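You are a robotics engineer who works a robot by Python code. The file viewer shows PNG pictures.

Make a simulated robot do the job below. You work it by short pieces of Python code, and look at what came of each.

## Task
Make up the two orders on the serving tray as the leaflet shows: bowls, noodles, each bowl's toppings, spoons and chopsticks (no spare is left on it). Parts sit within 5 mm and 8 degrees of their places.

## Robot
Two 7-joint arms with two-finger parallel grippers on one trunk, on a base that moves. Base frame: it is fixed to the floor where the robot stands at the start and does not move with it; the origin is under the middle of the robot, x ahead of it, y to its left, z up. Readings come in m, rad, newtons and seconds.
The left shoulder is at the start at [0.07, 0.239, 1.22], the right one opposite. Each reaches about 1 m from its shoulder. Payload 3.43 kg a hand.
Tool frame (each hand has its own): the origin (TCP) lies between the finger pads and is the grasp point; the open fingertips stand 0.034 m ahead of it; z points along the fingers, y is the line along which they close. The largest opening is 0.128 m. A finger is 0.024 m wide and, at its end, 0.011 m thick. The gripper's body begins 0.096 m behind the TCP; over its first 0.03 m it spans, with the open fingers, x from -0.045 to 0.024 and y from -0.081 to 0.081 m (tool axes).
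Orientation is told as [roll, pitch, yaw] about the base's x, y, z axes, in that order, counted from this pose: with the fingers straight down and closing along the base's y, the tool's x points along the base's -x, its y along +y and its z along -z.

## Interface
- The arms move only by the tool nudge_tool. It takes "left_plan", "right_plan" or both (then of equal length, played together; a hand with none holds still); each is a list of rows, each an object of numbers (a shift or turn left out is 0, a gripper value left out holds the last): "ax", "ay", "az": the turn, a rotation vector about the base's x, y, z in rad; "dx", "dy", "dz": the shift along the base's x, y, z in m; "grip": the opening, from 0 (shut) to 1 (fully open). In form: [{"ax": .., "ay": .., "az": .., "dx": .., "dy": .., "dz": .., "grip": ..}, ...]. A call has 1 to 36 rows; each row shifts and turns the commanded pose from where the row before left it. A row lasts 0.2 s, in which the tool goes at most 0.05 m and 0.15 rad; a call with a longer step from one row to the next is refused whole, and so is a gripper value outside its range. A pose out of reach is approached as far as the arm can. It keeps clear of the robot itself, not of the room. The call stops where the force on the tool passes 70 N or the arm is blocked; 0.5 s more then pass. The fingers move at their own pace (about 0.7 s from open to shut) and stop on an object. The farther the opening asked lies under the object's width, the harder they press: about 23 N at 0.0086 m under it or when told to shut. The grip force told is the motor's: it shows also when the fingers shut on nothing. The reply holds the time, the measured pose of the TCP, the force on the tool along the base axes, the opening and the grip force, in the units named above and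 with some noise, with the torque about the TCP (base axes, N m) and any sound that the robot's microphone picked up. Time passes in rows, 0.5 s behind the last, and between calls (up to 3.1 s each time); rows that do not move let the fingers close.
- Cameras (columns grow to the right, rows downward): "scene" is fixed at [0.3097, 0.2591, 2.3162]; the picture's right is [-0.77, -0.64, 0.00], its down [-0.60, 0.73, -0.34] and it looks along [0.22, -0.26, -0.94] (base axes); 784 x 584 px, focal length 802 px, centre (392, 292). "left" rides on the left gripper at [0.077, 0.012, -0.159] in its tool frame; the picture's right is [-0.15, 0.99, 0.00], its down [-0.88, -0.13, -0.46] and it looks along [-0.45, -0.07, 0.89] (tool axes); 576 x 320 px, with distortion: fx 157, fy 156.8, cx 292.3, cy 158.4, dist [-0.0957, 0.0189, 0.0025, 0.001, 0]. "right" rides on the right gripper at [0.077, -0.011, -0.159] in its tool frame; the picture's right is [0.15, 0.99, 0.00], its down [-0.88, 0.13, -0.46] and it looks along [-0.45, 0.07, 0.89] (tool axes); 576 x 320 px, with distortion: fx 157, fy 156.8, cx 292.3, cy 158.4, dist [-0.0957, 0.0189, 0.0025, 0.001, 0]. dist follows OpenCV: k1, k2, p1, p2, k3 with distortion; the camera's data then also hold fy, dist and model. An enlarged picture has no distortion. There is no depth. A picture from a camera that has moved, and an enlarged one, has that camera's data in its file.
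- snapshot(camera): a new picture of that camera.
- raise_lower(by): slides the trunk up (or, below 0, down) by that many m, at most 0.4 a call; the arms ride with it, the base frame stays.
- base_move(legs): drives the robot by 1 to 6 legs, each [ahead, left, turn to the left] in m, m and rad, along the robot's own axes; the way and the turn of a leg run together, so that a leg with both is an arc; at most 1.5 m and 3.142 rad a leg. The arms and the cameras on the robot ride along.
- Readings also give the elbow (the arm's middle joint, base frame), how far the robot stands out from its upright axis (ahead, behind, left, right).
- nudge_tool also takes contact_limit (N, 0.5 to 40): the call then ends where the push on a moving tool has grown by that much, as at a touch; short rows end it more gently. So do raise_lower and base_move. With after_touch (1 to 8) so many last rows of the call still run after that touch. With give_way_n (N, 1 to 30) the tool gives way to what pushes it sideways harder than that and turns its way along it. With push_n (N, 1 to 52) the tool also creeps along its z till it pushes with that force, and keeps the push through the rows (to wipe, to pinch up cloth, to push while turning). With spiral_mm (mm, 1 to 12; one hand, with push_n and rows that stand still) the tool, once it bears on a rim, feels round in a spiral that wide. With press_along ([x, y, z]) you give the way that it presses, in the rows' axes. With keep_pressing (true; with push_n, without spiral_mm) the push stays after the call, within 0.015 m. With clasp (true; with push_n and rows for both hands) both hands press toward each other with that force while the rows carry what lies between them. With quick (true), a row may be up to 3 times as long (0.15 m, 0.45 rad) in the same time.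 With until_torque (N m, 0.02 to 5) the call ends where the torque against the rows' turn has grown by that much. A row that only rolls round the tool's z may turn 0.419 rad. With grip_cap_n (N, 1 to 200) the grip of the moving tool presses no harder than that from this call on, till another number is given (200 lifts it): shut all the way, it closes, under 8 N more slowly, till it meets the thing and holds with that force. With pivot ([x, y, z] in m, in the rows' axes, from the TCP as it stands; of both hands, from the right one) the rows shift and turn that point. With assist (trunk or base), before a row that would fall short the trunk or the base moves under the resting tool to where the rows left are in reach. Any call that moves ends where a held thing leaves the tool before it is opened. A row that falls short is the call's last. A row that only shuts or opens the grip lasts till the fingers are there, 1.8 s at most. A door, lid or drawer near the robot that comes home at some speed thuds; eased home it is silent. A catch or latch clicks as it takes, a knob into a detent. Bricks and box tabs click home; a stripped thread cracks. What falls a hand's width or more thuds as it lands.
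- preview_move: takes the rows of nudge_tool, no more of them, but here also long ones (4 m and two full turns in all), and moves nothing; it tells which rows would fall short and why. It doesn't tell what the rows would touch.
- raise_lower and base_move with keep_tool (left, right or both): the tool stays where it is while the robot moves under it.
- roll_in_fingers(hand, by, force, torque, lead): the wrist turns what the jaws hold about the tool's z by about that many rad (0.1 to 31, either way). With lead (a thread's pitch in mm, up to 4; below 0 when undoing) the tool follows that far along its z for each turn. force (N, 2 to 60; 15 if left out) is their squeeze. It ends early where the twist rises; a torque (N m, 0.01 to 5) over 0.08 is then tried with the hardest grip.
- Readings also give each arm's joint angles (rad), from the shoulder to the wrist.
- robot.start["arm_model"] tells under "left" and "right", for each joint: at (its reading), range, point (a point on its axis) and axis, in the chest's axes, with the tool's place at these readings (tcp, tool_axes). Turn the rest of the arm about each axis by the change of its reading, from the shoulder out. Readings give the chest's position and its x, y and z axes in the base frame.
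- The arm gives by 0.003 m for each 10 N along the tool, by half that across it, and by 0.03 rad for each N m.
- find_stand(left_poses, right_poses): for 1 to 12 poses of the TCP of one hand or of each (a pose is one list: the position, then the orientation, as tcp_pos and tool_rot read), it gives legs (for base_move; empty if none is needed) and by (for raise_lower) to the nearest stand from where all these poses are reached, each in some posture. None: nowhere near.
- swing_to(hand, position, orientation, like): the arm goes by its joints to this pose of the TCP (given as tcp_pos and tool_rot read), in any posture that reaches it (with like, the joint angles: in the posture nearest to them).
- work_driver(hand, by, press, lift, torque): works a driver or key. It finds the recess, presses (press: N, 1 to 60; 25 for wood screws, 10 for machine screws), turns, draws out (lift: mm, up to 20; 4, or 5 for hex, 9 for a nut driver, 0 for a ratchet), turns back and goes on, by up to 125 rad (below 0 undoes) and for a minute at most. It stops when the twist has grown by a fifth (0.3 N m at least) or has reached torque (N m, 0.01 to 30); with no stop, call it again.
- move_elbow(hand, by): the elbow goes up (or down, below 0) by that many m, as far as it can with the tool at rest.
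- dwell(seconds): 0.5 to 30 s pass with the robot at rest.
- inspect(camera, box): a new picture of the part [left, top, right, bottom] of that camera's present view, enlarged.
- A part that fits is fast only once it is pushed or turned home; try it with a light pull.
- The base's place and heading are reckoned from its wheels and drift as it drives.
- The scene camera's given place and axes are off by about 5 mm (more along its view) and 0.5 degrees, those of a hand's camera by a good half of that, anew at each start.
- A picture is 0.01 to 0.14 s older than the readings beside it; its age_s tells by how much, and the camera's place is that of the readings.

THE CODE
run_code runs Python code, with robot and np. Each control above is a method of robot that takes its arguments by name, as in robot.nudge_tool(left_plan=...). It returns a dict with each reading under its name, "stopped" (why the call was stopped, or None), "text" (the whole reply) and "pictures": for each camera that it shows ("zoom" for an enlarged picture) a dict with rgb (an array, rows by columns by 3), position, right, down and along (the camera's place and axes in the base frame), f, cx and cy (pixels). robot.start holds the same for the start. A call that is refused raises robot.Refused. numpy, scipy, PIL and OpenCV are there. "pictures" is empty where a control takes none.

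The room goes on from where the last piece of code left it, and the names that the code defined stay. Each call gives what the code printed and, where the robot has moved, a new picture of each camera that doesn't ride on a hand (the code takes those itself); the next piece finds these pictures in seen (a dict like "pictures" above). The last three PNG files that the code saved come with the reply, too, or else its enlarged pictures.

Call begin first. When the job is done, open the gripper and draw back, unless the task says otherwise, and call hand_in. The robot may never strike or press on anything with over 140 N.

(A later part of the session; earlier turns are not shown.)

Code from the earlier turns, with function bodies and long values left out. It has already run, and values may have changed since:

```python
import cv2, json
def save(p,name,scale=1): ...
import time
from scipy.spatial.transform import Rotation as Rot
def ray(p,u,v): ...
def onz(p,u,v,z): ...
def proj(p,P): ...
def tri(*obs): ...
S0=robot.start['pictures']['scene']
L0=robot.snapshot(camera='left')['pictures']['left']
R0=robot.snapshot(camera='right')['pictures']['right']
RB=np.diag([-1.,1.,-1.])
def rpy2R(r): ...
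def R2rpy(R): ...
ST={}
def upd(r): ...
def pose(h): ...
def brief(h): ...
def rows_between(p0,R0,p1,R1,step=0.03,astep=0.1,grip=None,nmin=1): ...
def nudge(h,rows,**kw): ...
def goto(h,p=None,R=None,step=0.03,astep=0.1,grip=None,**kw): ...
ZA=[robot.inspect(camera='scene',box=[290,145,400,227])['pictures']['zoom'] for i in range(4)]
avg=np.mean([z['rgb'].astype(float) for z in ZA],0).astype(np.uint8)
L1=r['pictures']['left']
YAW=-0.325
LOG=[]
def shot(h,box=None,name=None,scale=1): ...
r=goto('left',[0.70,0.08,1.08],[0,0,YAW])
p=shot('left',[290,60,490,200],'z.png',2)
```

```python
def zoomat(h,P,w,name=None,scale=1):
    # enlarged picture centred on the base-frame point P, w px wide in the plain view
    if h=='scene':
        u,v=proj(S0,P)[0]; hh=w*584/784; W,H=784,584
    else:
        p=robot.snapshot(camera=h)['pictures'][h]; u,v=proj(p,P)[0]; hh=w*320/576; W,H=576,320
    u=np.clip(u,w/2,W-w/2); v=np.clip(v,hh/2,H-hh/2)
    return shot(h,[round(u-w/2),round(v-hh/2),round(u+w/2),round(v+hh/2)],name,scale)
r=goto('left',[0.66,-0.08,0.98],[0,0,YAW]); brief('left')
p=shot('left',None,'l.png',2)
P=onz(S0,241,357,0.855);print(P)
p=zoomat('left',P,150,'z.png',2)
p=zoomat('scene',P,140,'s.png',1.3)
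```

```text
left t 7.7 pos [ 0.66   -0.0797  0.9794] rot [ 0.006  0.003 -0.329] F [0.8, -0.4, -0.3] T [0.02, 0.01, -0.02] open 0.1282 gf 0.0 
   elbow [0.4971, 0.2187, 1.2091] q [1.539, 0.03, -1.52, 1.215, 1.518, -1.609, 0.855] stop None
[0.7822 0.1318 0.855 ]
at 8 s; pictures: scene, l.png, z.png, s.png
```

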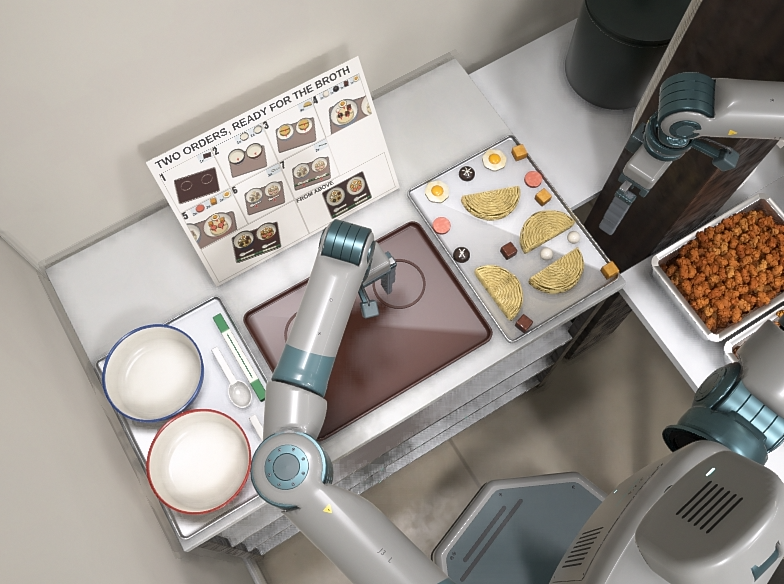

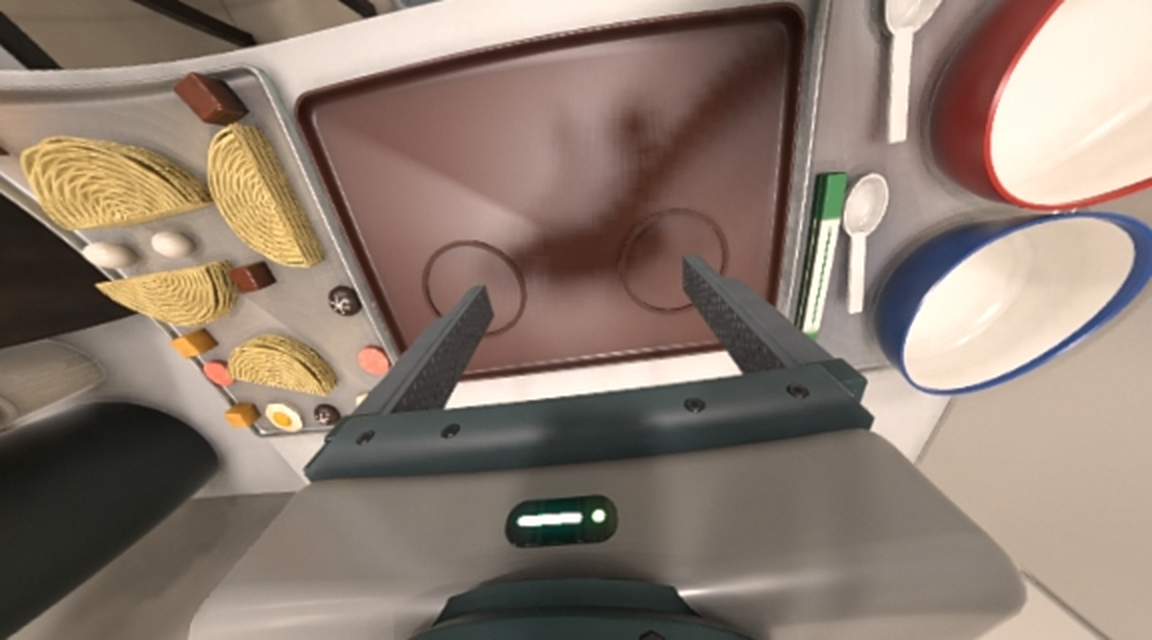

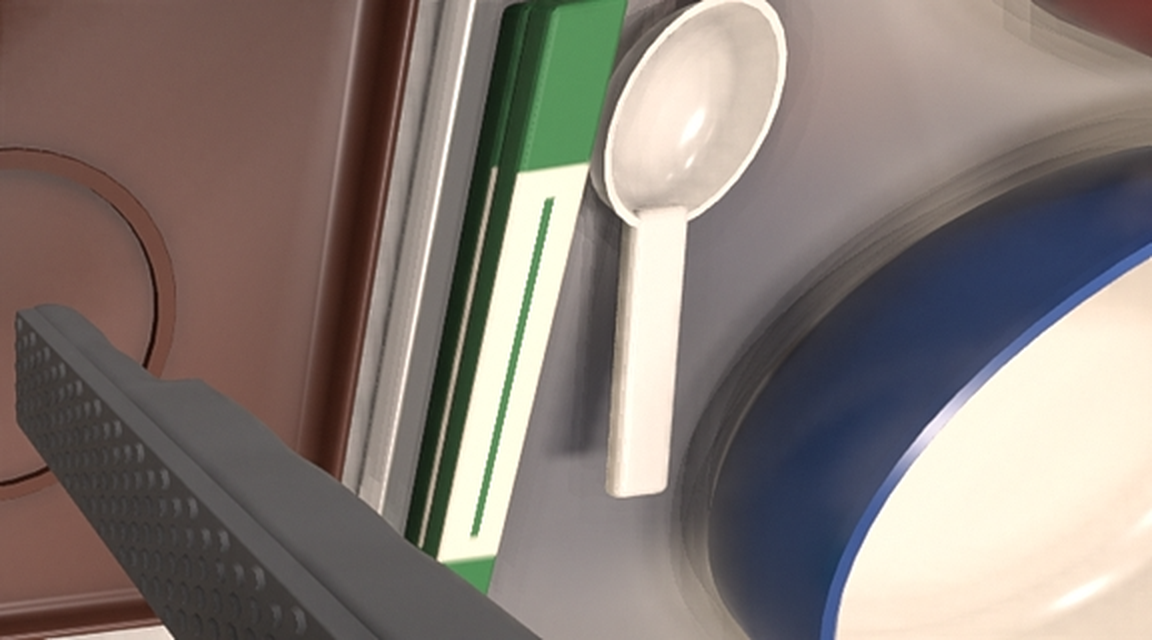

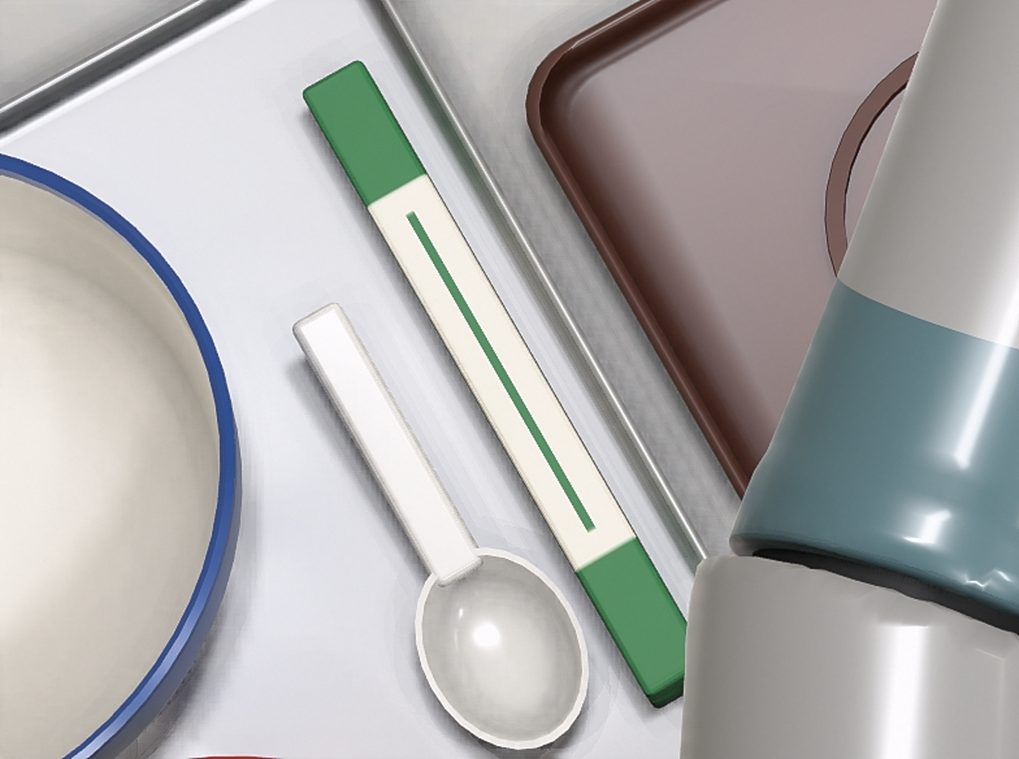

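```python
def az(p,u,v):
    o,d=ray(p,u,v); return o[:2],d[:2]/np.linalg.norm(d[:2])
def cross2(a,b):
    t=np.linalg.solve(np.array([a[1],-b[1]]).T,b[0]-a[0]); return a[0]+t[0]*a[1]
La=LOG[0];Lb=LOG[2]
far=[az(S0,697,2),az(L1,5/2,385/2),az(La,5/2,345/2),az(Lb,5/2,348/2),az(L0,5/2,200/2)]
for f in far: print(f)
print('far edge',[cross2(far[0],f) for f in far[1:]])
near=[az(L1,5/2,224/2),az(R0,5/2,50/2),az(L0,5/2,10/2)]
print(near, cross2(near[0],near[1]))
print('R0 far', az(R0,5/2,610/2), cross2(far[0],az(R0,5/2,610/2)))
for n,p,u,v in [('tabNR',L1,230/2,204/2),('tabNL',L1,843/2,308/2)]:
    print(n,onz(p,u,v,0.84))
p=shot('scene',[540,0,784,182],'a.png',1.2)
p=shot('right',[0,0,300,320],'b.png',2)
```

```text
(array([0.3097, 0.2591]), array([ 0.1774, -0.9841]))
(array([0.3432, 0.0435]), array([ 0.1687, -0.9857]))
(array([0.6286, 0.1152]), array([-0.2158, -0.9764]))
(array([ 0.5908, -0.0443]), array([-0.2113, -0.9774]))
(array([ 0.5323, -0.0431]), array([-0.1022, -0.9948]))
far edge [array([0.2426, 0.6315]), array([ 0.4672, -0.6148]), array([ 0.4673, -0.6155]), array([ 0.4713, -0.6373])]
[(array([0.3432, 0.0435]), array([-0.0674, -0.9977])), (array([ 0.3053, -0.4783]), array([-0.032 , -0.9995])), (array([ 0.5323, -0.0431]), array([-0.3719, -0.9283]))] [ 0.3029 -0.5532]
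R0 far (array([ 0.3053, -0.4783]), array([ 0.678, -0.735])) [ 0.476  -0.6633]
tabNR [ 0.3015 -0.4881  0.84  ]
tabNL [0.6177 0.448  0.84  ]
at 8 s; pictures: a.png, b.png
```

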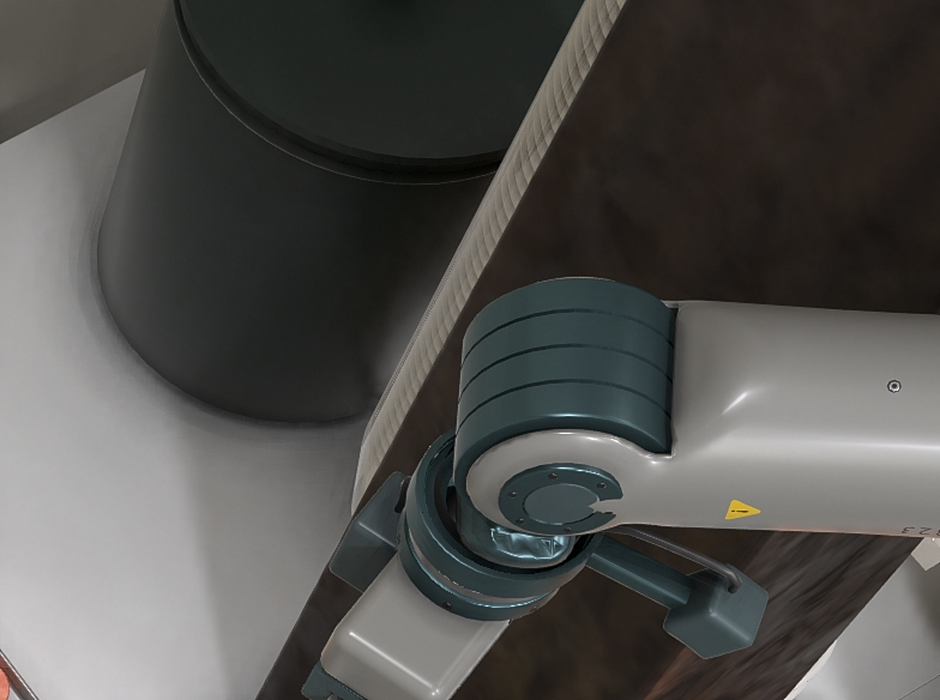

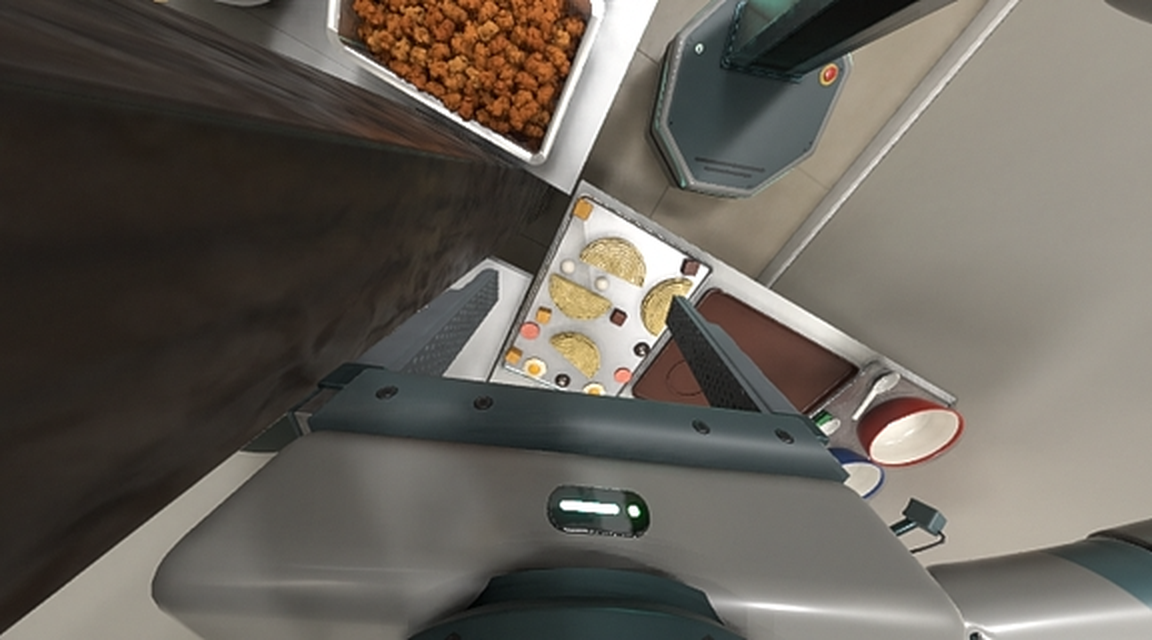

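```python
nl=az(S0,741,139); print(nl, az(S0,709,179))
print('near-left',cross2(nl,az(L0,5/2,10/2)),cross2(nl,az(La,5/2,200/2)), az(R0,5/2,50/2),az(R0,400/2,130/2))
nr=az(S0,540+915/3.85,545/3.85); print(nr, cross2(nr,az(L1,5/2,224/2)))
A1=shot('scene',[410,130,530,219],'a.png',1.4)
A2=shot('scene',[505,195,625,284],'b.png',1.4)
A3=shot('scene',[440,235,580,340],'c.png',1.4)
```

```text
(array([0.3097, 0.2591]), array([-0.0091, -1.    ])) (array([0.3097, 0.2591]), array([-0.0083, -1.    ]))
near-left [ 0.3017 -0.6187] [ 0.302  -0.5927] (array([ 0.3053, -0.4783]), array([-0.032 , -0.9995])) (array([ 0.3053, -0.4783]), array([-0.0355, -0.9994]))
(array([0.3097, 0.2591]), array([-0.0615, -0.9981])) [-0.1868 -7.804 ]
at 8 s; pictures: a.png, b.png, c.png
```

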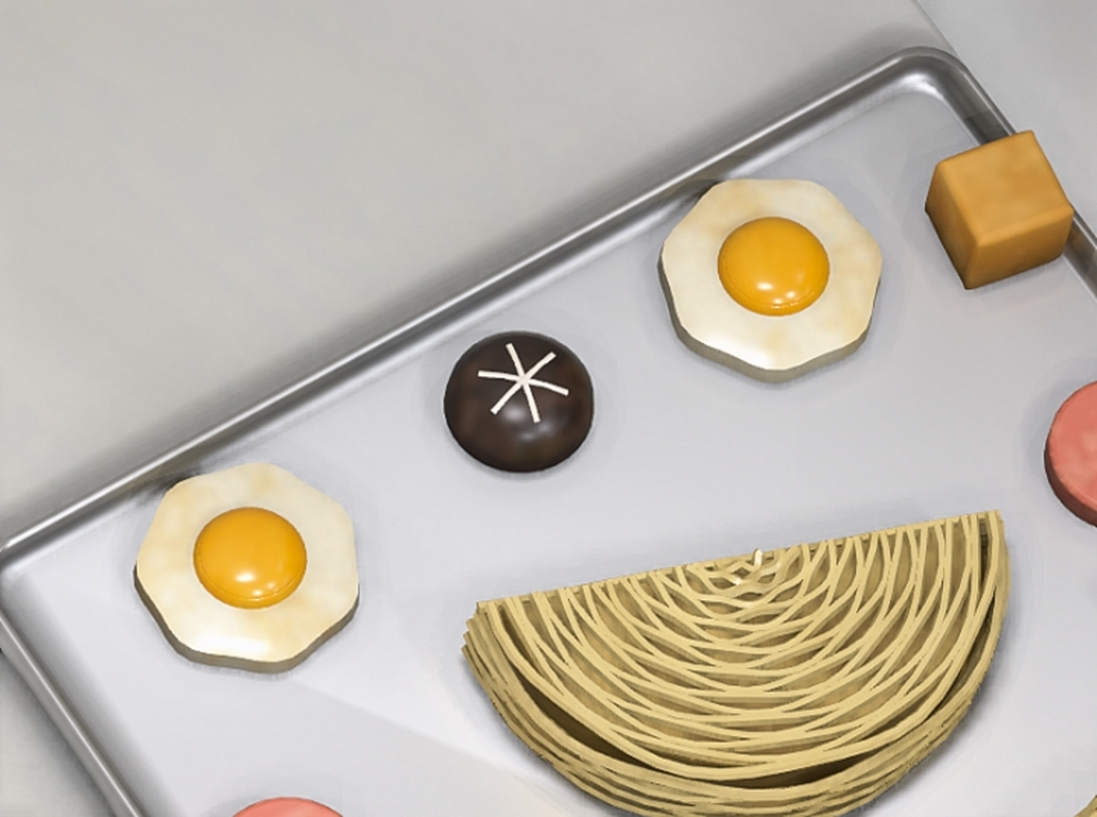

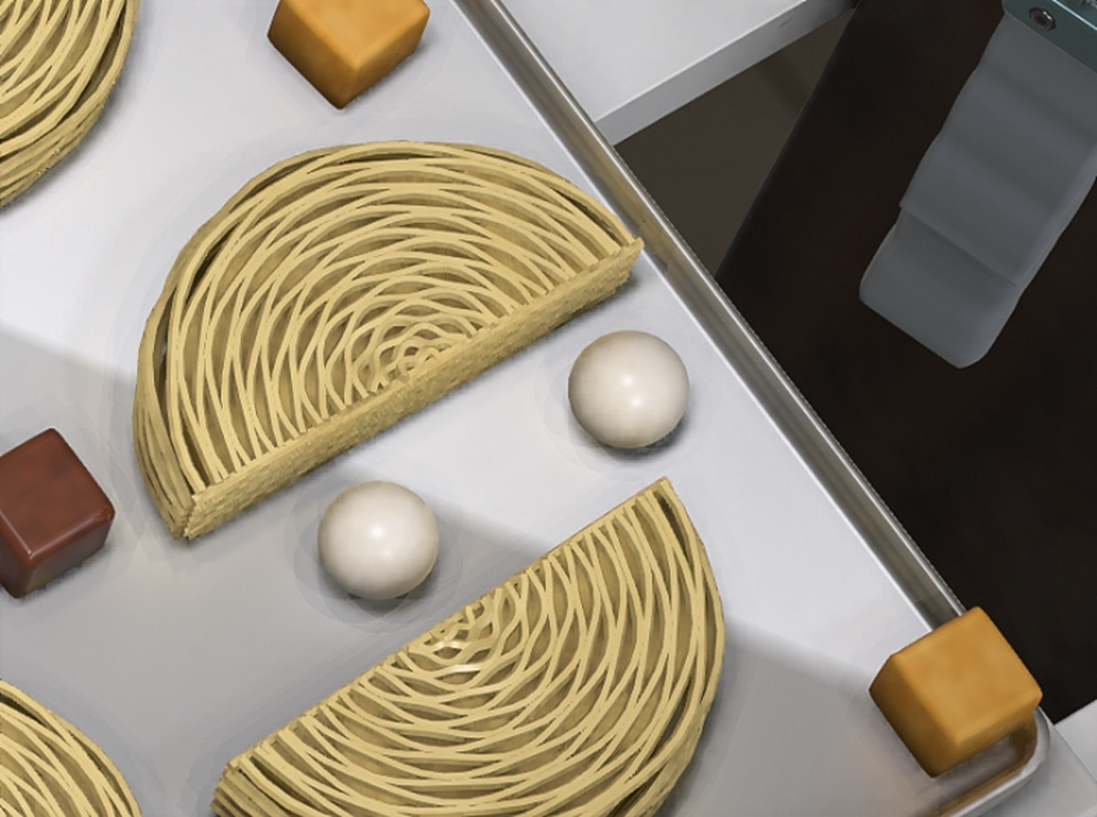

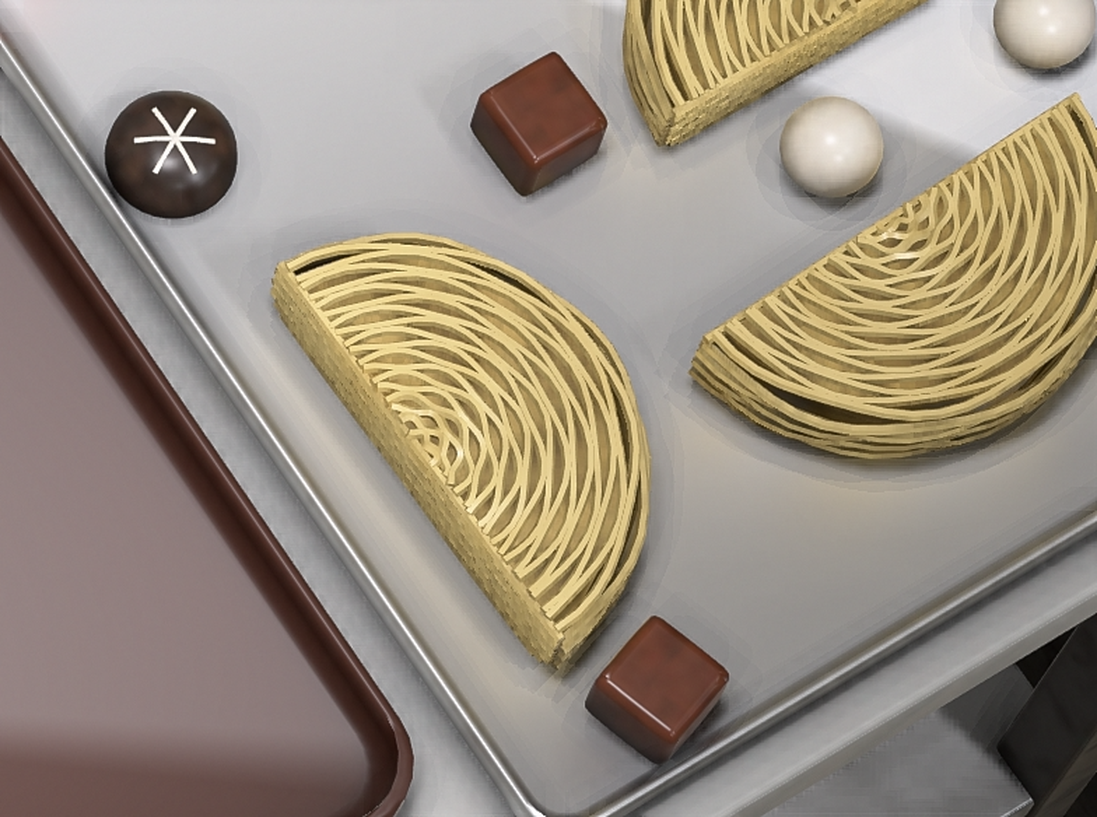

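```python
from scipy import ndimage as ndi
FE={}
for n,k,uv,z in [('egg1','yolk',(436.5,191.5),.86),('egg2','yolk',(494.5,159),.86),('mush1','mush',(461.5,253),.865),('mush2','mush',(467,172),.865),('ham1','ham',(441.5,225.5),.85),('ham2','ham',(533,178.5),.85),('beef1','beef',(523.5,323.5),.86),('beef2','beef',(508,250),.86),('tofu1','tofu',(543,197),.86),('tofu2','tofu',(519.5,152),.86),('tofu3','tofu',(610,269.5),.86)]:
    FE[n]=dict(kind=k,P=onz(S0,*uv,z))
FE['pk1']=dict(kind='green',P=onz(S0,220.5,322.5,.865))
FE['pk2']=dict(kind='green',P=onz(S0,259.5,390,.865))
FE['pkl']=dict(kind='gline',P=onz(S0,240,355,.865))
def seg(p,kind):
    rgb=cv2.GaussianBlur(p['rgb'],(0,0),1.0)
    hsv=cv2.cvtColor(rgb,cv2.COLOR_RGB2HSV).astype(float); H=hsv[...,0]*2;S=hsv[...,1]/255;V=hsv[...,2]/255
    if kind=='yolk': m=(S>0.52)&(H>20)&(H<55)&(V>0.4)
    elif kind=='tofu': m=(S>0.42)&(H>20)&(H<42)
    elif kind=='ham': m=(S>0.3)&((H<18)|(H>345))
    elif kind=='beef': m=(S>0.33)&((H<22)|(H>345))&(V<0.7)
    elif kind=='mush': m=(V<0.36)
    elif kind in('green','gline'): m=(S>0.25)&(H>90)&(H<170)&(V>0.36)
    return m
def detect(p,kind,P,maxd=0.02):
    m=seg(p,kind)
    if kind=='mush': m=cv2.morphologyEx(m.astype(np.uint8),cv2.MORPH_CLOSE,np.ones((7,7)))>0
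    if kind!='gline': m=cv2.morphologyEx(m.astype(np.uint8),cv2.MORPH_OPEN,np.ones((3,3)))>0
    m=ndi.binary_fill_holes(m); lab,n=ndi.label(m)
    u0=proj(p,P)[0]; sc=p['f']/((np.array(P)-p['position'])@p['along'])
    best=None
    for i in range(1,n+1):
        yy,xx=np.nonzero(lab==i)
        a=len(xx)/sc**2*1e6
        if a<100 or a>2500: continue
        d=np.hypot(xx.mean()-u0[0],yy.mean()-u0[1])/sc
        if d<maxd and (best is None or d<best[0]): best=(d,i,a)
    if best is None: return None
    mm=lab==best[1]
    yy,xx=np.nonzero(mm)
    if xx.min()<2 or yy.min()<2 or xx.max()>mm.shape[1]-3 or yy.max()>mm.shape[0]-3: return None
    hull=cv2.convexHull(np.stack([xx,yy],1).astype(np.int32)); hm=np.zeros(mm.shape,np.uint8); cv2.fillConvexPoly(hm,hull,1)
    sol=mm.sum()/hm.sum()
    if kind=='mush':
        g=p['rgb'].astype(float).mean(2); er=cv2.erode(hm,np.ones((3,3)))>0
        w=np.clip(g-150,0,None)*er
        if w.sum()<1: return None
        yy,xx=np.indices(w.shape); c=np.array([(w*xx).sum(),(w*yy).sum()])/w.sum()
    else:
        yy,xx=np.nonzero(hm); c=np.array([xx.mean(),yy.mean()])
    return dict(uv=c+0.5,area=best[2],sol=sol,hull=hull)
def montage(items,name,cell=150,cols=8):
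    rows=(len(items)+cols-1)//cols
    M=np.zeros((rows*cell,cols*cell,3),np.uint8)
    for i,(p,lab,d,P) in enumerate(items):
        im=p['rgb'].copy(); sc=p['f']/((np.array(P)-p['position'])@p['along'])
        c=d['uv'] if d else proj(p,P)[0]
        if d:
            cv2.polylines(im,[d['hull']],True,(0,255,255),1); cv2.drawMarker(im,tuple(int(x) for x in c),(0,0,255),0,8,1)
        w=int(0.06*sc); cr=cv2.getRectSubPix(im,(w,w),tuple(map(float,c))); cr=cv2.resize(cr,(cell,cell),interpolation=cv2.INTER_AREA)
        cv2.putText(cr,lab,(2,12),0,0.42,(255,0,0),1)
        M[i//cols*cell:(i//cols+1)*cell,i%cols*cell:(i%cols+1)*cell]=cr
    save(M,name)
OBS=[]; items=[]
for n,f in FE.items():
    p=zoomat('scene',f['P'],130); d=detect(p,f['kind'],f['P']); items.append((p,n,d,f['P']))
    if d: OBS.append((n,p['id'],d['uv'])); print(n,d['area'],d['sol'])
montage(items,'m.png')
```

```text
egg1 439.57056136691983 0.9853387259858443
egg2 433.6406672878819 0.9847328244274809
mush1 864.4289552921547 0.9726043643263758
mush2 809.7677232820666 0.9910937934873365
ham1 1001.8499108303287 0.9890674538099924
ham2 1077.2848561106316 0.9409623938536191
beef1 607.0367111779611 0.9626049754397085
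beef2 624.6090123188417 0.9381393861892583
tofu1 787.2086691096086 0.9893213432626107
tofu2 824.4676279760753 0.9726046255506607
tofu3 904.00642299577 0.8366990291262136
pk1 614.0605759666159 0.9773913043478261
pk2 600.2532857504963 0.9695553880934439
pkl 166.7033425175957 0.8652021967049426
at 8 s; pictures: m.png
```

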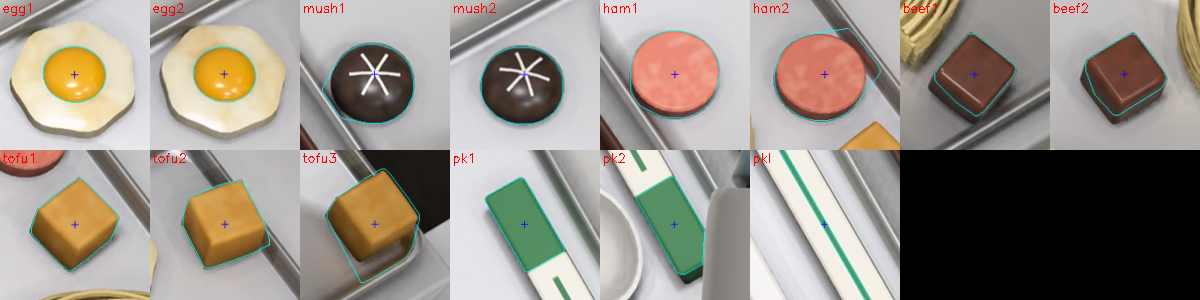

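```python
_seg=seg
def seg(p,kind):
    rgb=cv2.GaussianBlur(p['rgb'],(0,0),1.0)
    hsv=cv2.cvtColor(rgb,cv2.COLOR_RGB2HSV).astype(float); H=hsv[...,0]*2;S=hsv[...,1]/255;V=hsv[...,2]/255
    if kind=='tofu': return (S>0.55)&(H>20)&(H<41)
    if kind=='beef': return ((S>0.33)&((H<22)|(H>345))&(V<0.7))|(V<0.27)
    if kind=='ham': return (S>0.36)&((H<18)|(H>345))&(V>0.25)
    return _seg(p,kind)
def visible(h,pfull,P):
    u,v=proj(pfull,P)[0]
    if (np.array(P)-pfull['position'])@pfull['along']<0.08: return False
    return 40<u<536 and 15<v<175
POSES=[]
def collect(h,names=None,w=110):
    robot_r=upd(robot.dwell(seconds=0.5))
    pf=shot(h); items=[]; k=len(POSES); POSES.append((h,pf['id']))
    for n,f in FE.items():
        if names and n not in names: continue
        if not visible(h,pf,f['P']): continue
        u,v=proj(pf,f['P'])[0]; hh=w*320/576
        u=np.clip(u,w/2,576-w/2); v=np.clip(v,hh/2,320-hh/2)
        p=shot(h,[round(u-w/2),round(v-hh/2),round(u+w/2),round(v+hh/2)]); p['k']=k
        d=detect(p,f['kind'],f['P'],0.025); 
        if d: OBS.append((n,p['id'],d['uv'])); items.append((p,f'{p["id"]} {n}',d,f['P']))
    return items
OBS=[]; items=[]
for n,f in FE.items():
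    p=zoomat('scene',f['P'],130); d=detect(p,f['kind'],f['P']); items.append((p,f'{p["id"]} {n}',d,f['P']))
    if d: OBS.append((n,p['id'],d['uv']))
t=time.time()
items+=collect('left')
for P,rp in [([0.60,-0.22,1.0],[0,0,YAW]),([0.60,-0.22,1.0],[0,0,-1.3]),([0.58,-0.26,0.99],[0,0,-2.0])]:
    goto('left',P,rp); brief('left'); items+=collect('left')
print(time.time()-t,len(items)); montage(items,'m.png',cell=120,cols=10)
```

```text
left t 10.0 pos [ 0.6004 -0.2188  0.9998] rot [ 0.001 -0.004 -0.319] F [-0.6, -1.5, -0.2] T [-0.01, -0.01, 0.0] open 0.1282 gf 0.1 
   elbow [0.4744, 0.1001, 1.222] q [1.569, -0.255, -1.506, 1.054, 1.532, -1.621, 0.988] stop None
left t 13.0 pos [ 0.6024 -0.2193  0.9992] rot [-0.002  0.004 -1.299] F [-0.5, -0.2, 0.2] T [0.01, -0.04, -0.02] open 0.1282 gf 0.2 
   elbow [0.4778, 0.0986, 1.2205] q [1.562, -0.258, -1.503, 1.042, 1.527, -1.627, -0.002] stop None
left t 15.6 pos [ 0.5796 -0.2596  0.9899] rot [-0.002 -0.002 -2.   ] F [-0.6, 0.4, -0.4] T [0.01, 0.02, -0.02] open 0.1282 gf 0.0 
   elbow [0.462, 0.0613, 1.2154] q [1.557, -0.351, -1.517, 0.97, 1.527, -1.607, -0.681] stop None
17.35402250289917 28
at 16 s; pictures: scene, m.png
```

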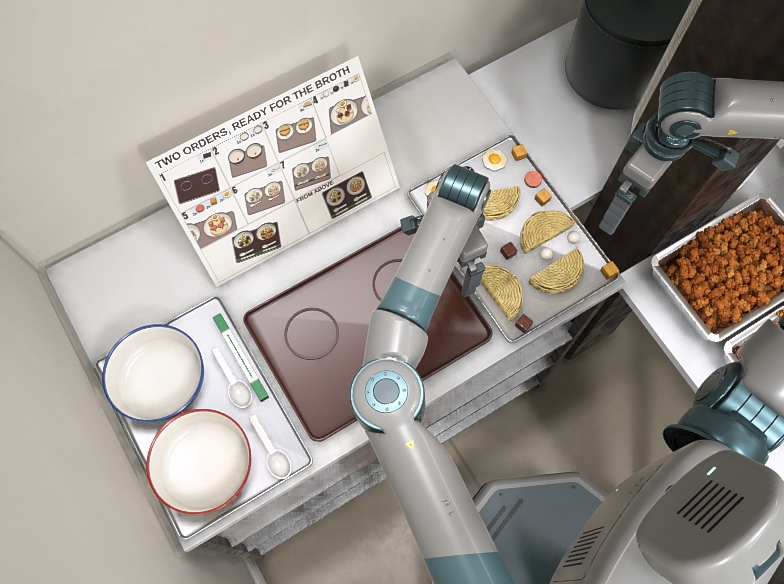

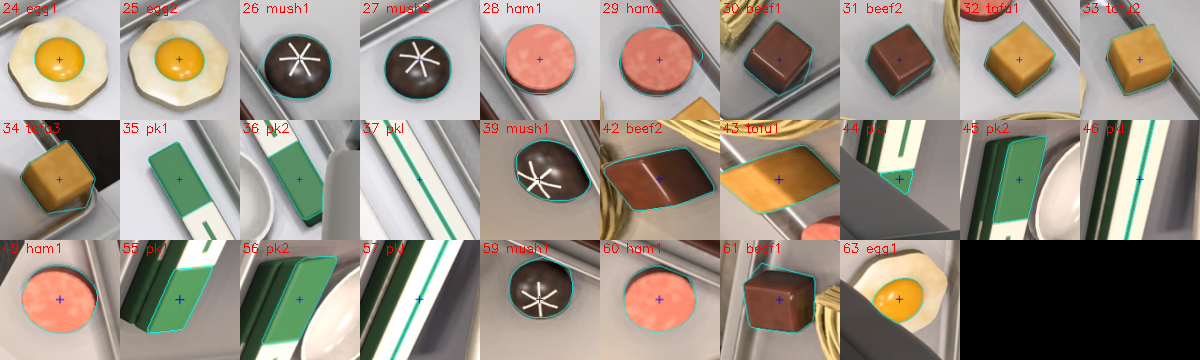

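```python
def sheet(ids,name,cols=4,sc=0.5):
    ims=[]
    for i in ids:
        im=cv2.resize(LOG[i]['rgb'],(int(576*sc),int(320*sc)),interpolation=cv2.INTER_AREA).copy(); cv2.putText(im,str(i),(2,14),0,0.5,(255,0,0),1); ims.append(im)
    while len(ims)%cols: ims.append(np.zeros_like(ims[0]))
    save(np.vstack([np.hstack(ims[i:i+cols]) for i in range(0,len(ims),cols)]),name)
print(len(LOG),POSES)
sheet(range(47,len(LOG)),'m.png')
```

```text
68 [('left', 38), ('left', 47), ('left', 58), ('left', 62)]
at 16 s; pictures: m.png
```

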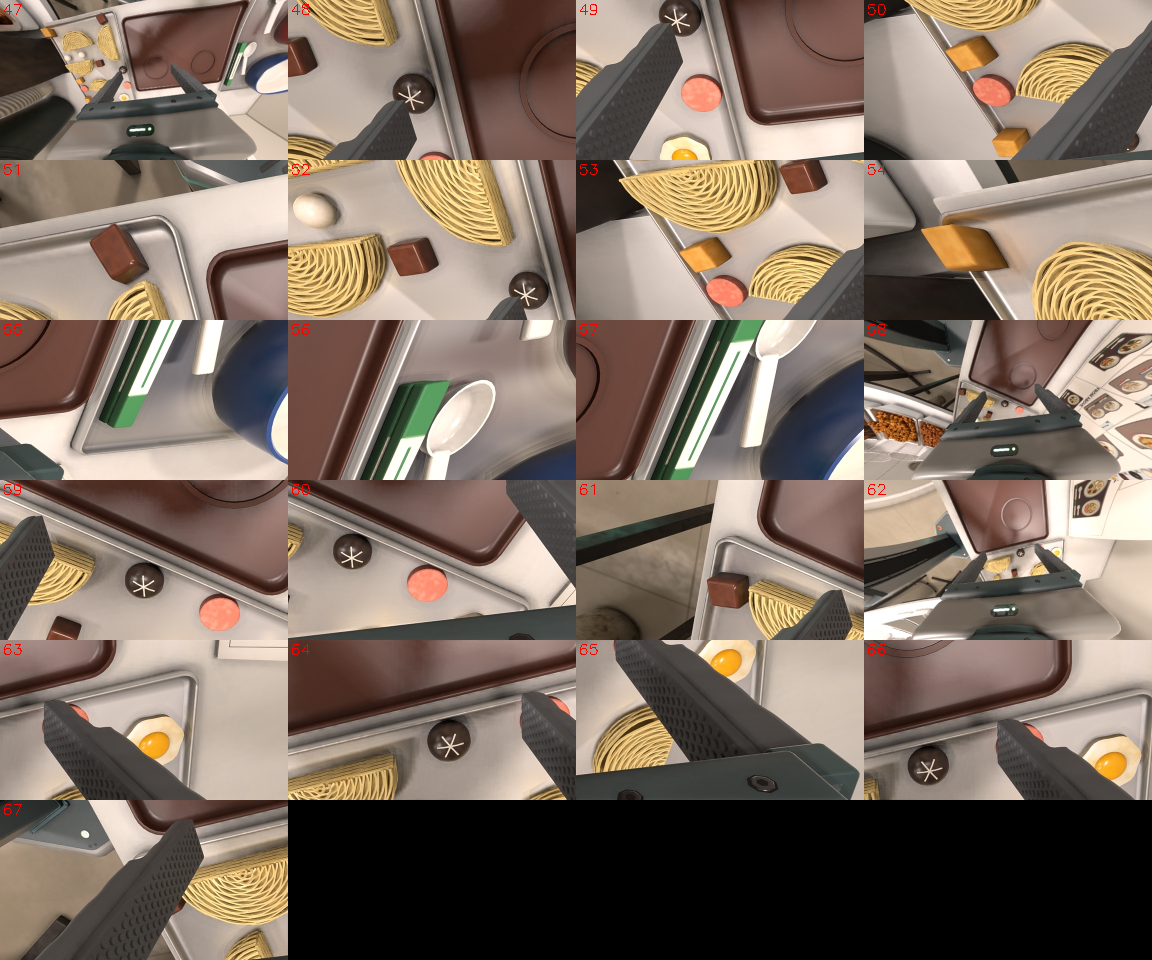

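```python
from scipy.optimize import least_squares
print(np.array([LOG[i]['position'] for i in range(47,58)]).std(0),np.array([LOG[i]['along'] for i in range(47,58)]).std(0))
CAL={c:np.zeros(6) for c in('scene','left','right')}
def corr(p,c=None,extra=None):
    # corrected camera: errors are held in the camera's own axes
    c=CAL[p.get('cam','scene')] if c is None else c
    A=np.array([p['right'],p['down'],p['along']]).T
    U,_,Vt=np.linalg.svd(A); A=U@Vt
    q=dict(p); pos=np.array(p['position'])+A@c[3:]; A2=A@Rot.from_rotvec(c[:3]).as_matrix()
    if extra is not None:
        A2=Rot.from_rotvec(extra[:3]).as_matrix()@A2; pos=pos+extra[3:]
    q['position']=pos; q['right'],q['down'],q['along']=A2.T
    return q
def BA(obs,verbose=True,posenoise=True):
    names=sorted(set(o[0] for o in obs)); ks=sorted(set(LOG[o[1]].get('k',-1) for o in obs)-{-1})
    cams=['scene','left','right']
    x0=np.concatenate([CAL[c] for c in cams]+[FE[n]['P'] for n in names]+[np.zeros(6*len(ks))])
    def res(x,raw=False):
        out=[]
        for n,i,uv in obs:
            p=LOG[i]; ci=cams.index(p['cam']); j=18+3*names.index(n); ex=None
            if 'k' in p: kk=18+3*len(names)+6*ks.index(p['k']); ex=x[kk:kk+6]
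            q=corr(p,x[6*ci:6*ci+6],ex); o,d=ray(q,*uv); P=x[j:j+3]; e=(P-o)-d*((P-o)@d)
            out.append(e/0.0004)
        if raw: return np.array(out)*0.4
        pri=[x[0:3]/0.009,x[3:6]/np.array([.005,.005,.01]),x[6:9]/0.005,x[9:12]/0.003,x[12:15]/0.005,x[15:18]/0.003]
        e=x[18+3*len(names):].reshape(-1,6)/np.array([.001]*3+[.0004]*3)
        zp=np.array([x[18+3*i+2]-0.86 for i in range(len(names))])/0.05
        return np.concatenate([np.ravel(out)]+pri+[e.ravel(),zp])
    s=least_squares(res,x0,loss='soft_l1',f_scale=1.5,x_scale=0.001)
    x=s.x
    for i,c in enumerate(cams): CAL[c]=x[6*i:6*i+6].copy()
    for i,n in enumerate(names): FE[n]['P']=x[18+3*i:21+3*i].copy()
    e=np.linalg.norm(res(x,True),axis=1)
    if verbose:
        cov=np.linalg.inv(s.jac.T@s.jac); sd=np.sqrt(np.diag(cov))
        for i,c in enumerate(cams): print(c,CAL[c],'sd',sd[6*i:6*i+6])
        for i,n in enumerate(names): print(n,FE[n]['P'],'sd',sd[18+3*i:21+3*i],sum(o[0]==n for o in obs))
        print('median',np.median(e),'big',[(o[0],o[1],round(v,1)) for o,v in zip(obs,e) if v>1.0])
        print('pose noise',x[18+3*len(names):].reshape(-1,6).std(0))
    return e
BAD={29,30,34,36,44,63}
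e=BA([o for o in OBS if o[1] not in BAD])
```

```text
[0. 0. 0.] [0. 0. 0.]
scene [ 0.0111  0.0066 -0.006   0.0032 -0.0002 -0.0043] sd [0.0032 0.0034 0.004  0.0054 0.0048 0.0077]
left [ 0.0018 -0.0021 -0.0006  0.001   0.0017  0.0014] sd [0.0046 0.0038 0.0035 0.0016 0.002  0.0029]
right [ 0.  0.  0.  0. -0. -0.] sd [0.005 0.005 0.005 0.003 0.003 0.003]
beef1 [ 0.4056 -0.2818  0.86  ] sd [0.0317 0.0232 0.05  ] 1
beef2 [ 0.5229 -0.3838  0.8651] sd [0.0014 0.0018 0.004 ] 2
egg1 [ 0.715  -0.3997  0.86  ] sd [0.0141 0.0226 0.05  ] 1
egg2 [ 0.6699 -0.5339  0.86  ] sd [0.0126 0.0272 0.05  ] 1
ham1 [ 0.6603 -0.3442  0.8584] sd [0.0015 0.0018 0.0047] 3
mush1 [ 0.5906 -0.3202  0.8665] sd [0.0012 0.0015 0.004 ] 3
mush2 [ 0.6952 -0.4738  0.86  ] sd [0.0134 0.0252 0.05  ] 1
pk1 [0.8539 0.0882 0.8692] sd [0.0026 0.0021 0.0044] 2
pk2 [0.7099 0.1366 0.8708] sd [0.0022 0.0027 0.0047] 2
pkl [0.7782 0.1135 0.8715] sd [0.0022 0.0021 0.0043] 3
tofu1 [ 0.5394 -0.5237  0.8646] sd [0.0018 0.0025 0.0044] 2
tofu2 [ 0.6393 -0.5789  0.86  ] sd [0.0116 0.0288 0.05  ] 1
median 0.150073426722312 big [('pkl', 37, np.float64(2.0))]
pose noise [0.0001 0.0002 0.0001 0.     0.0001 0.0001]
at 16 s; pictures: none, as the robot has not moved
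```

```python
FE.pop('pkl'); OBS=[o for o in OBS if o[0]!='pkl' and o[1] not in BAD]
for n in('ham2','tofu3'): FE[n]['P']=FE[n]['P']+[0.004,-0.015,0]
_detect=detect
def detect(p,kind,P,maxd=0.015): return _detect(corr(p),kind,P,maxd)
items=[]
for i,n in [(50,'ham2'),(51,'beef1'),(52,'beef2'),(52,'mush1'),(53,'tofu1'),(53,'ham2'),(54,'tofu3'),(64,'mush1'),(50,'tofu2'),(53,'beef2')]:
    d=detect(LOG[i],FE[n]['kind'],FE[n]['P'])
    if d: OBS.append((n,i,d['uv'])); items.append((LOG[i],f'{i} {n}',d,FE[n]['P']))
for P,rp in [([0.62,-0.2,1.02],[0,0,0.3]),([0.60,-0.22,1.0],[0,0,1.1]),([0.62,-0.22,1.0],[0.0,-0.35,0.2]),([0.6,-0.27,1.0],[-0.4,0,-0.3]),([0.66,-0.05,1.0],[0,0,-0.3])]:
    goto('left',P,rp); brief('left'); items+=collect('left')
montage(items,'m.png',cell=120,cols=10)
```

```text
left t 21.4 pos [ 0.6198 -0.2005  1.0205] rot [0.007 0.002 0.292] F [-0.4, -0.4, -0.6] T [0.03, 0.0, 0.01] open 0.1282 gf 0.1 
   elbow [0.4827, 0.1133, 1.2278] q [1.59, -0.232, -1.473, 1.018, 1.536, -1.663, 1.539] stop None
left t 24.3 pos [ 0.6023 -0.2189  0.9996] rot [-0.004 -0.002  1.103] F [-0.7, -0.6, 0.3] T [-0.01, -0.01, 0.04] open 0.1282 gf 0.1 
   elbow [0.4755, 0.1034, 1.2199] q [1.567, -0.253, -1.499, 1.058, 1.524, -1.625, 2.414] stop None
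left t 27.4 pos [ 0.6176 -0.2205  1.0015] rot [ 0.001 -0.355  0.199] F [0.4, 0.3, -0.1] T [0.0, -0.02, -0.02] open 0.1282 gf 0.0 
   elbow [0.4735, 0.0986, 1.2525] q [1.656, -0.258, -1.67, 1.241, 1.333, -1.529, 1.714] stop None
left t 30.0 pos [ 0.6027 -0.2707  0.9993] rot [-0.401  0.003 -0.302] F [-0.7, 0.3, 0.5] T [0.04, 0.0, 0.02] open 0.1282 gf 0.0 
   elbow [0.4839, 0.1244, 1.1831] q [1.47, -0.195, -1.389, 1.052, 1.625, -1.372, 0.916] stop None
left t 32.8 pos [ 0.6588 -0.0493  1.0013] rot [ 0.002  0.005 -0.3  ] F [0.0, -0.7, 0.1] T [0.0, 0.0, -0.02] open 0.1282 gf 0.1 
   elbow [0.4991, 0.2523, 1.2261] q [1.59, 0.106, -1.541, 1.297, 1.58, -1.607, 0.89] stop None
at 33 s; pictures: scene, m.png
```

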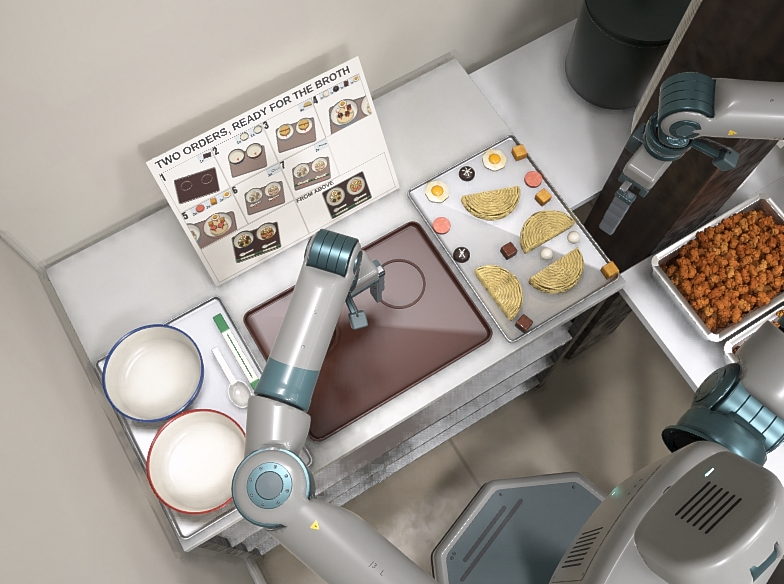

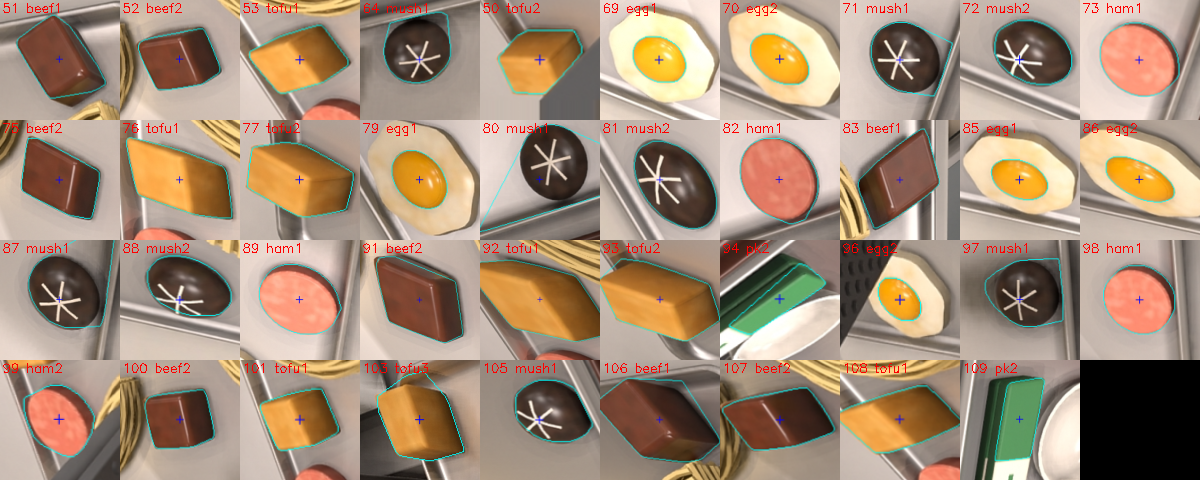

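```python
BAD|={80,94,103,106,51,50}
items=[]
for P,rp in [([0.72,0.03,1.0],[0,0,-1.2]),([0.76,0.10,1.0],[0,0,-0.3]),([0.74,0.10,1.02],[0,0,0.8]),([0.70,0.12,1.0],[0.3,-0.2,-0.3]),([0.5,0.05,1.05],[0,0,-0.3])]:
    goto('left',P,rp); brief('left'); items+=collect('left')
for n in('pk2',):
    f=FE[n];p=zoomat('scene',f['P'],130); d=detect(p,f['kind'],f['P']); items.append((p,f'{p["id"]} {n}',d,f['P']))
    if d: OBS.append((n,p['id'],d['uv']))
montage(items,'m.png',cell=120,cols=10)
e=BA([o for o in OBS if o[1] not in BAD])
```

```text
left t 35.9 pos [0.7191 0.0306 0.9997] rot [-0.006 -0.004 -1.197] F [1.1, -0.6, 0.2] T [-0.03, -0.01, -0.03] open 0.1282 gf 0.1 
   elbow [0.4944, 0.2902, 1.2217] q [1.585, 0.195, -1.532, 1.157, 1.571, -1.609, -0.236] stop None
left t 38.8 pos [0.7598 0.0991 1.    ] rot [ 0.002 -0.003 -0.306] F [0.3, -0.5, 0.5] T [0.01, -0.01, 0.0] open 0.1282 gf 0.2 
   elbow [0.4938, 0.3159, 1.2254] q [1.576, 0.251, -1.524, 1.035, 1.546, -1.611, 0.476] stop None
left t 42.2 pos [0.7392 0.1008 1.0182] rot [ 0.011 -0.004  0.8  ] F [0.7, -0.3, -0.2] T [0.03, -0.02, 0.05] open 0.1282 gf 0.0 
   elbow [0.4912, 0.329, 1.2373] q [1.616, 0.29, -1.545, 1.136, 1.588, -1.63, 1.648] stop None
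left t 45.7 pos [0.7008 0.1205 0.9987] rot [ 0.294 -0.192 -0.299] F [0.4, -0.6, 0.2] T [-0.02, 0.02, 0.02] open 0.1282 gf 0.1 
   elbow [0.4791, 0.3661, 1.2485] q [1.649, 0.38, -1.691, 1.574, 1.311, -1.592, 0.927] stop None
left t 48.3 pos [0.5001 0.0498 1.0505] rot [ 0.001 -0.008 -0.293] F [1.0, 0.0, 0.6] T [0.03, -0.05, -0.03] open 0.1282 gf 0.1 
   elbow [0.4707, 0.3904, 1.2634] q [1.677, 0.433, -1.506, 2.019, 1.695, -1.623, 1.3] stop None
scene [ 0.0098  0.0085 -0.0015  0.0003 -0.0034 -0.0027] sd [0.0031 0.0027 0.0013 0.0043 0.0048 0.0022]
left [-0.0041 -0.0054  0.0022  0.0013  0.0002  0.0025] sd [0.002  0.0016 0.0012 0.0006 0.0008 0.0009]
right [ 0.  0. -0.  0. -0. -0.] sd [0.005 0.005 0.005 0.003 0.003 0.003]
beef1 [ 0.4088 -0.2793  0.865 ] sd [0.0007 0.0006 0.0014] 3
beef2 [ 0.5225 -0.3841  0.8653] sd [0.0004 0.0008 0.0014] 7
egg1 [ 0.713  -0.3986  0.8644] sd [0.0008 0.0008 0.0017] 4
egg2 [ 0.6678 -0.5324  0.8639] sd [0.0007 0.0012 0.0015] 4
ham1 [ 0.6595 -0.3444  0.8597] sd [0.0005 0.0005 0.0013] 8
ham2 [ 0.578  -0.5471  0.86  ] sd [0.0047 0.0664 0.05  ] 1
mush1 [ 0.5904 -0.3204  0.8668] sd [0.0004 0.0005 0.0012] 9
mush2 [ 0.6922 -0.4703  0.8681] sd [0.0008 0.0011 0.0017] 4
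pk1 [0.8554 0.0862 0.8681] sd [0.0007 0.0005 0.0015] 5
pk2 [0.7111 0.1353 0.869 ] sd [0.0004 0.0004 0.0013] 8
tofu1 [ 0.5384 -0.5235  0.8658] sd [0.0005 0.0011 0.0014] 7
tofu2 [ 0.6365 -0.5762  0.8657] sd [0.0007 0.0014 0.0017] 3
tofu3 [ 0.3414 -0.4853  0.86  ] sd [0.013  0.0821 0.05  ] 1
median 0.19599483890597064 big []
pose noise [0.0007 0.0004 0.0003 0.0002 0.0002 0.0002]
at 49 s; pictures: scene, m.png
```

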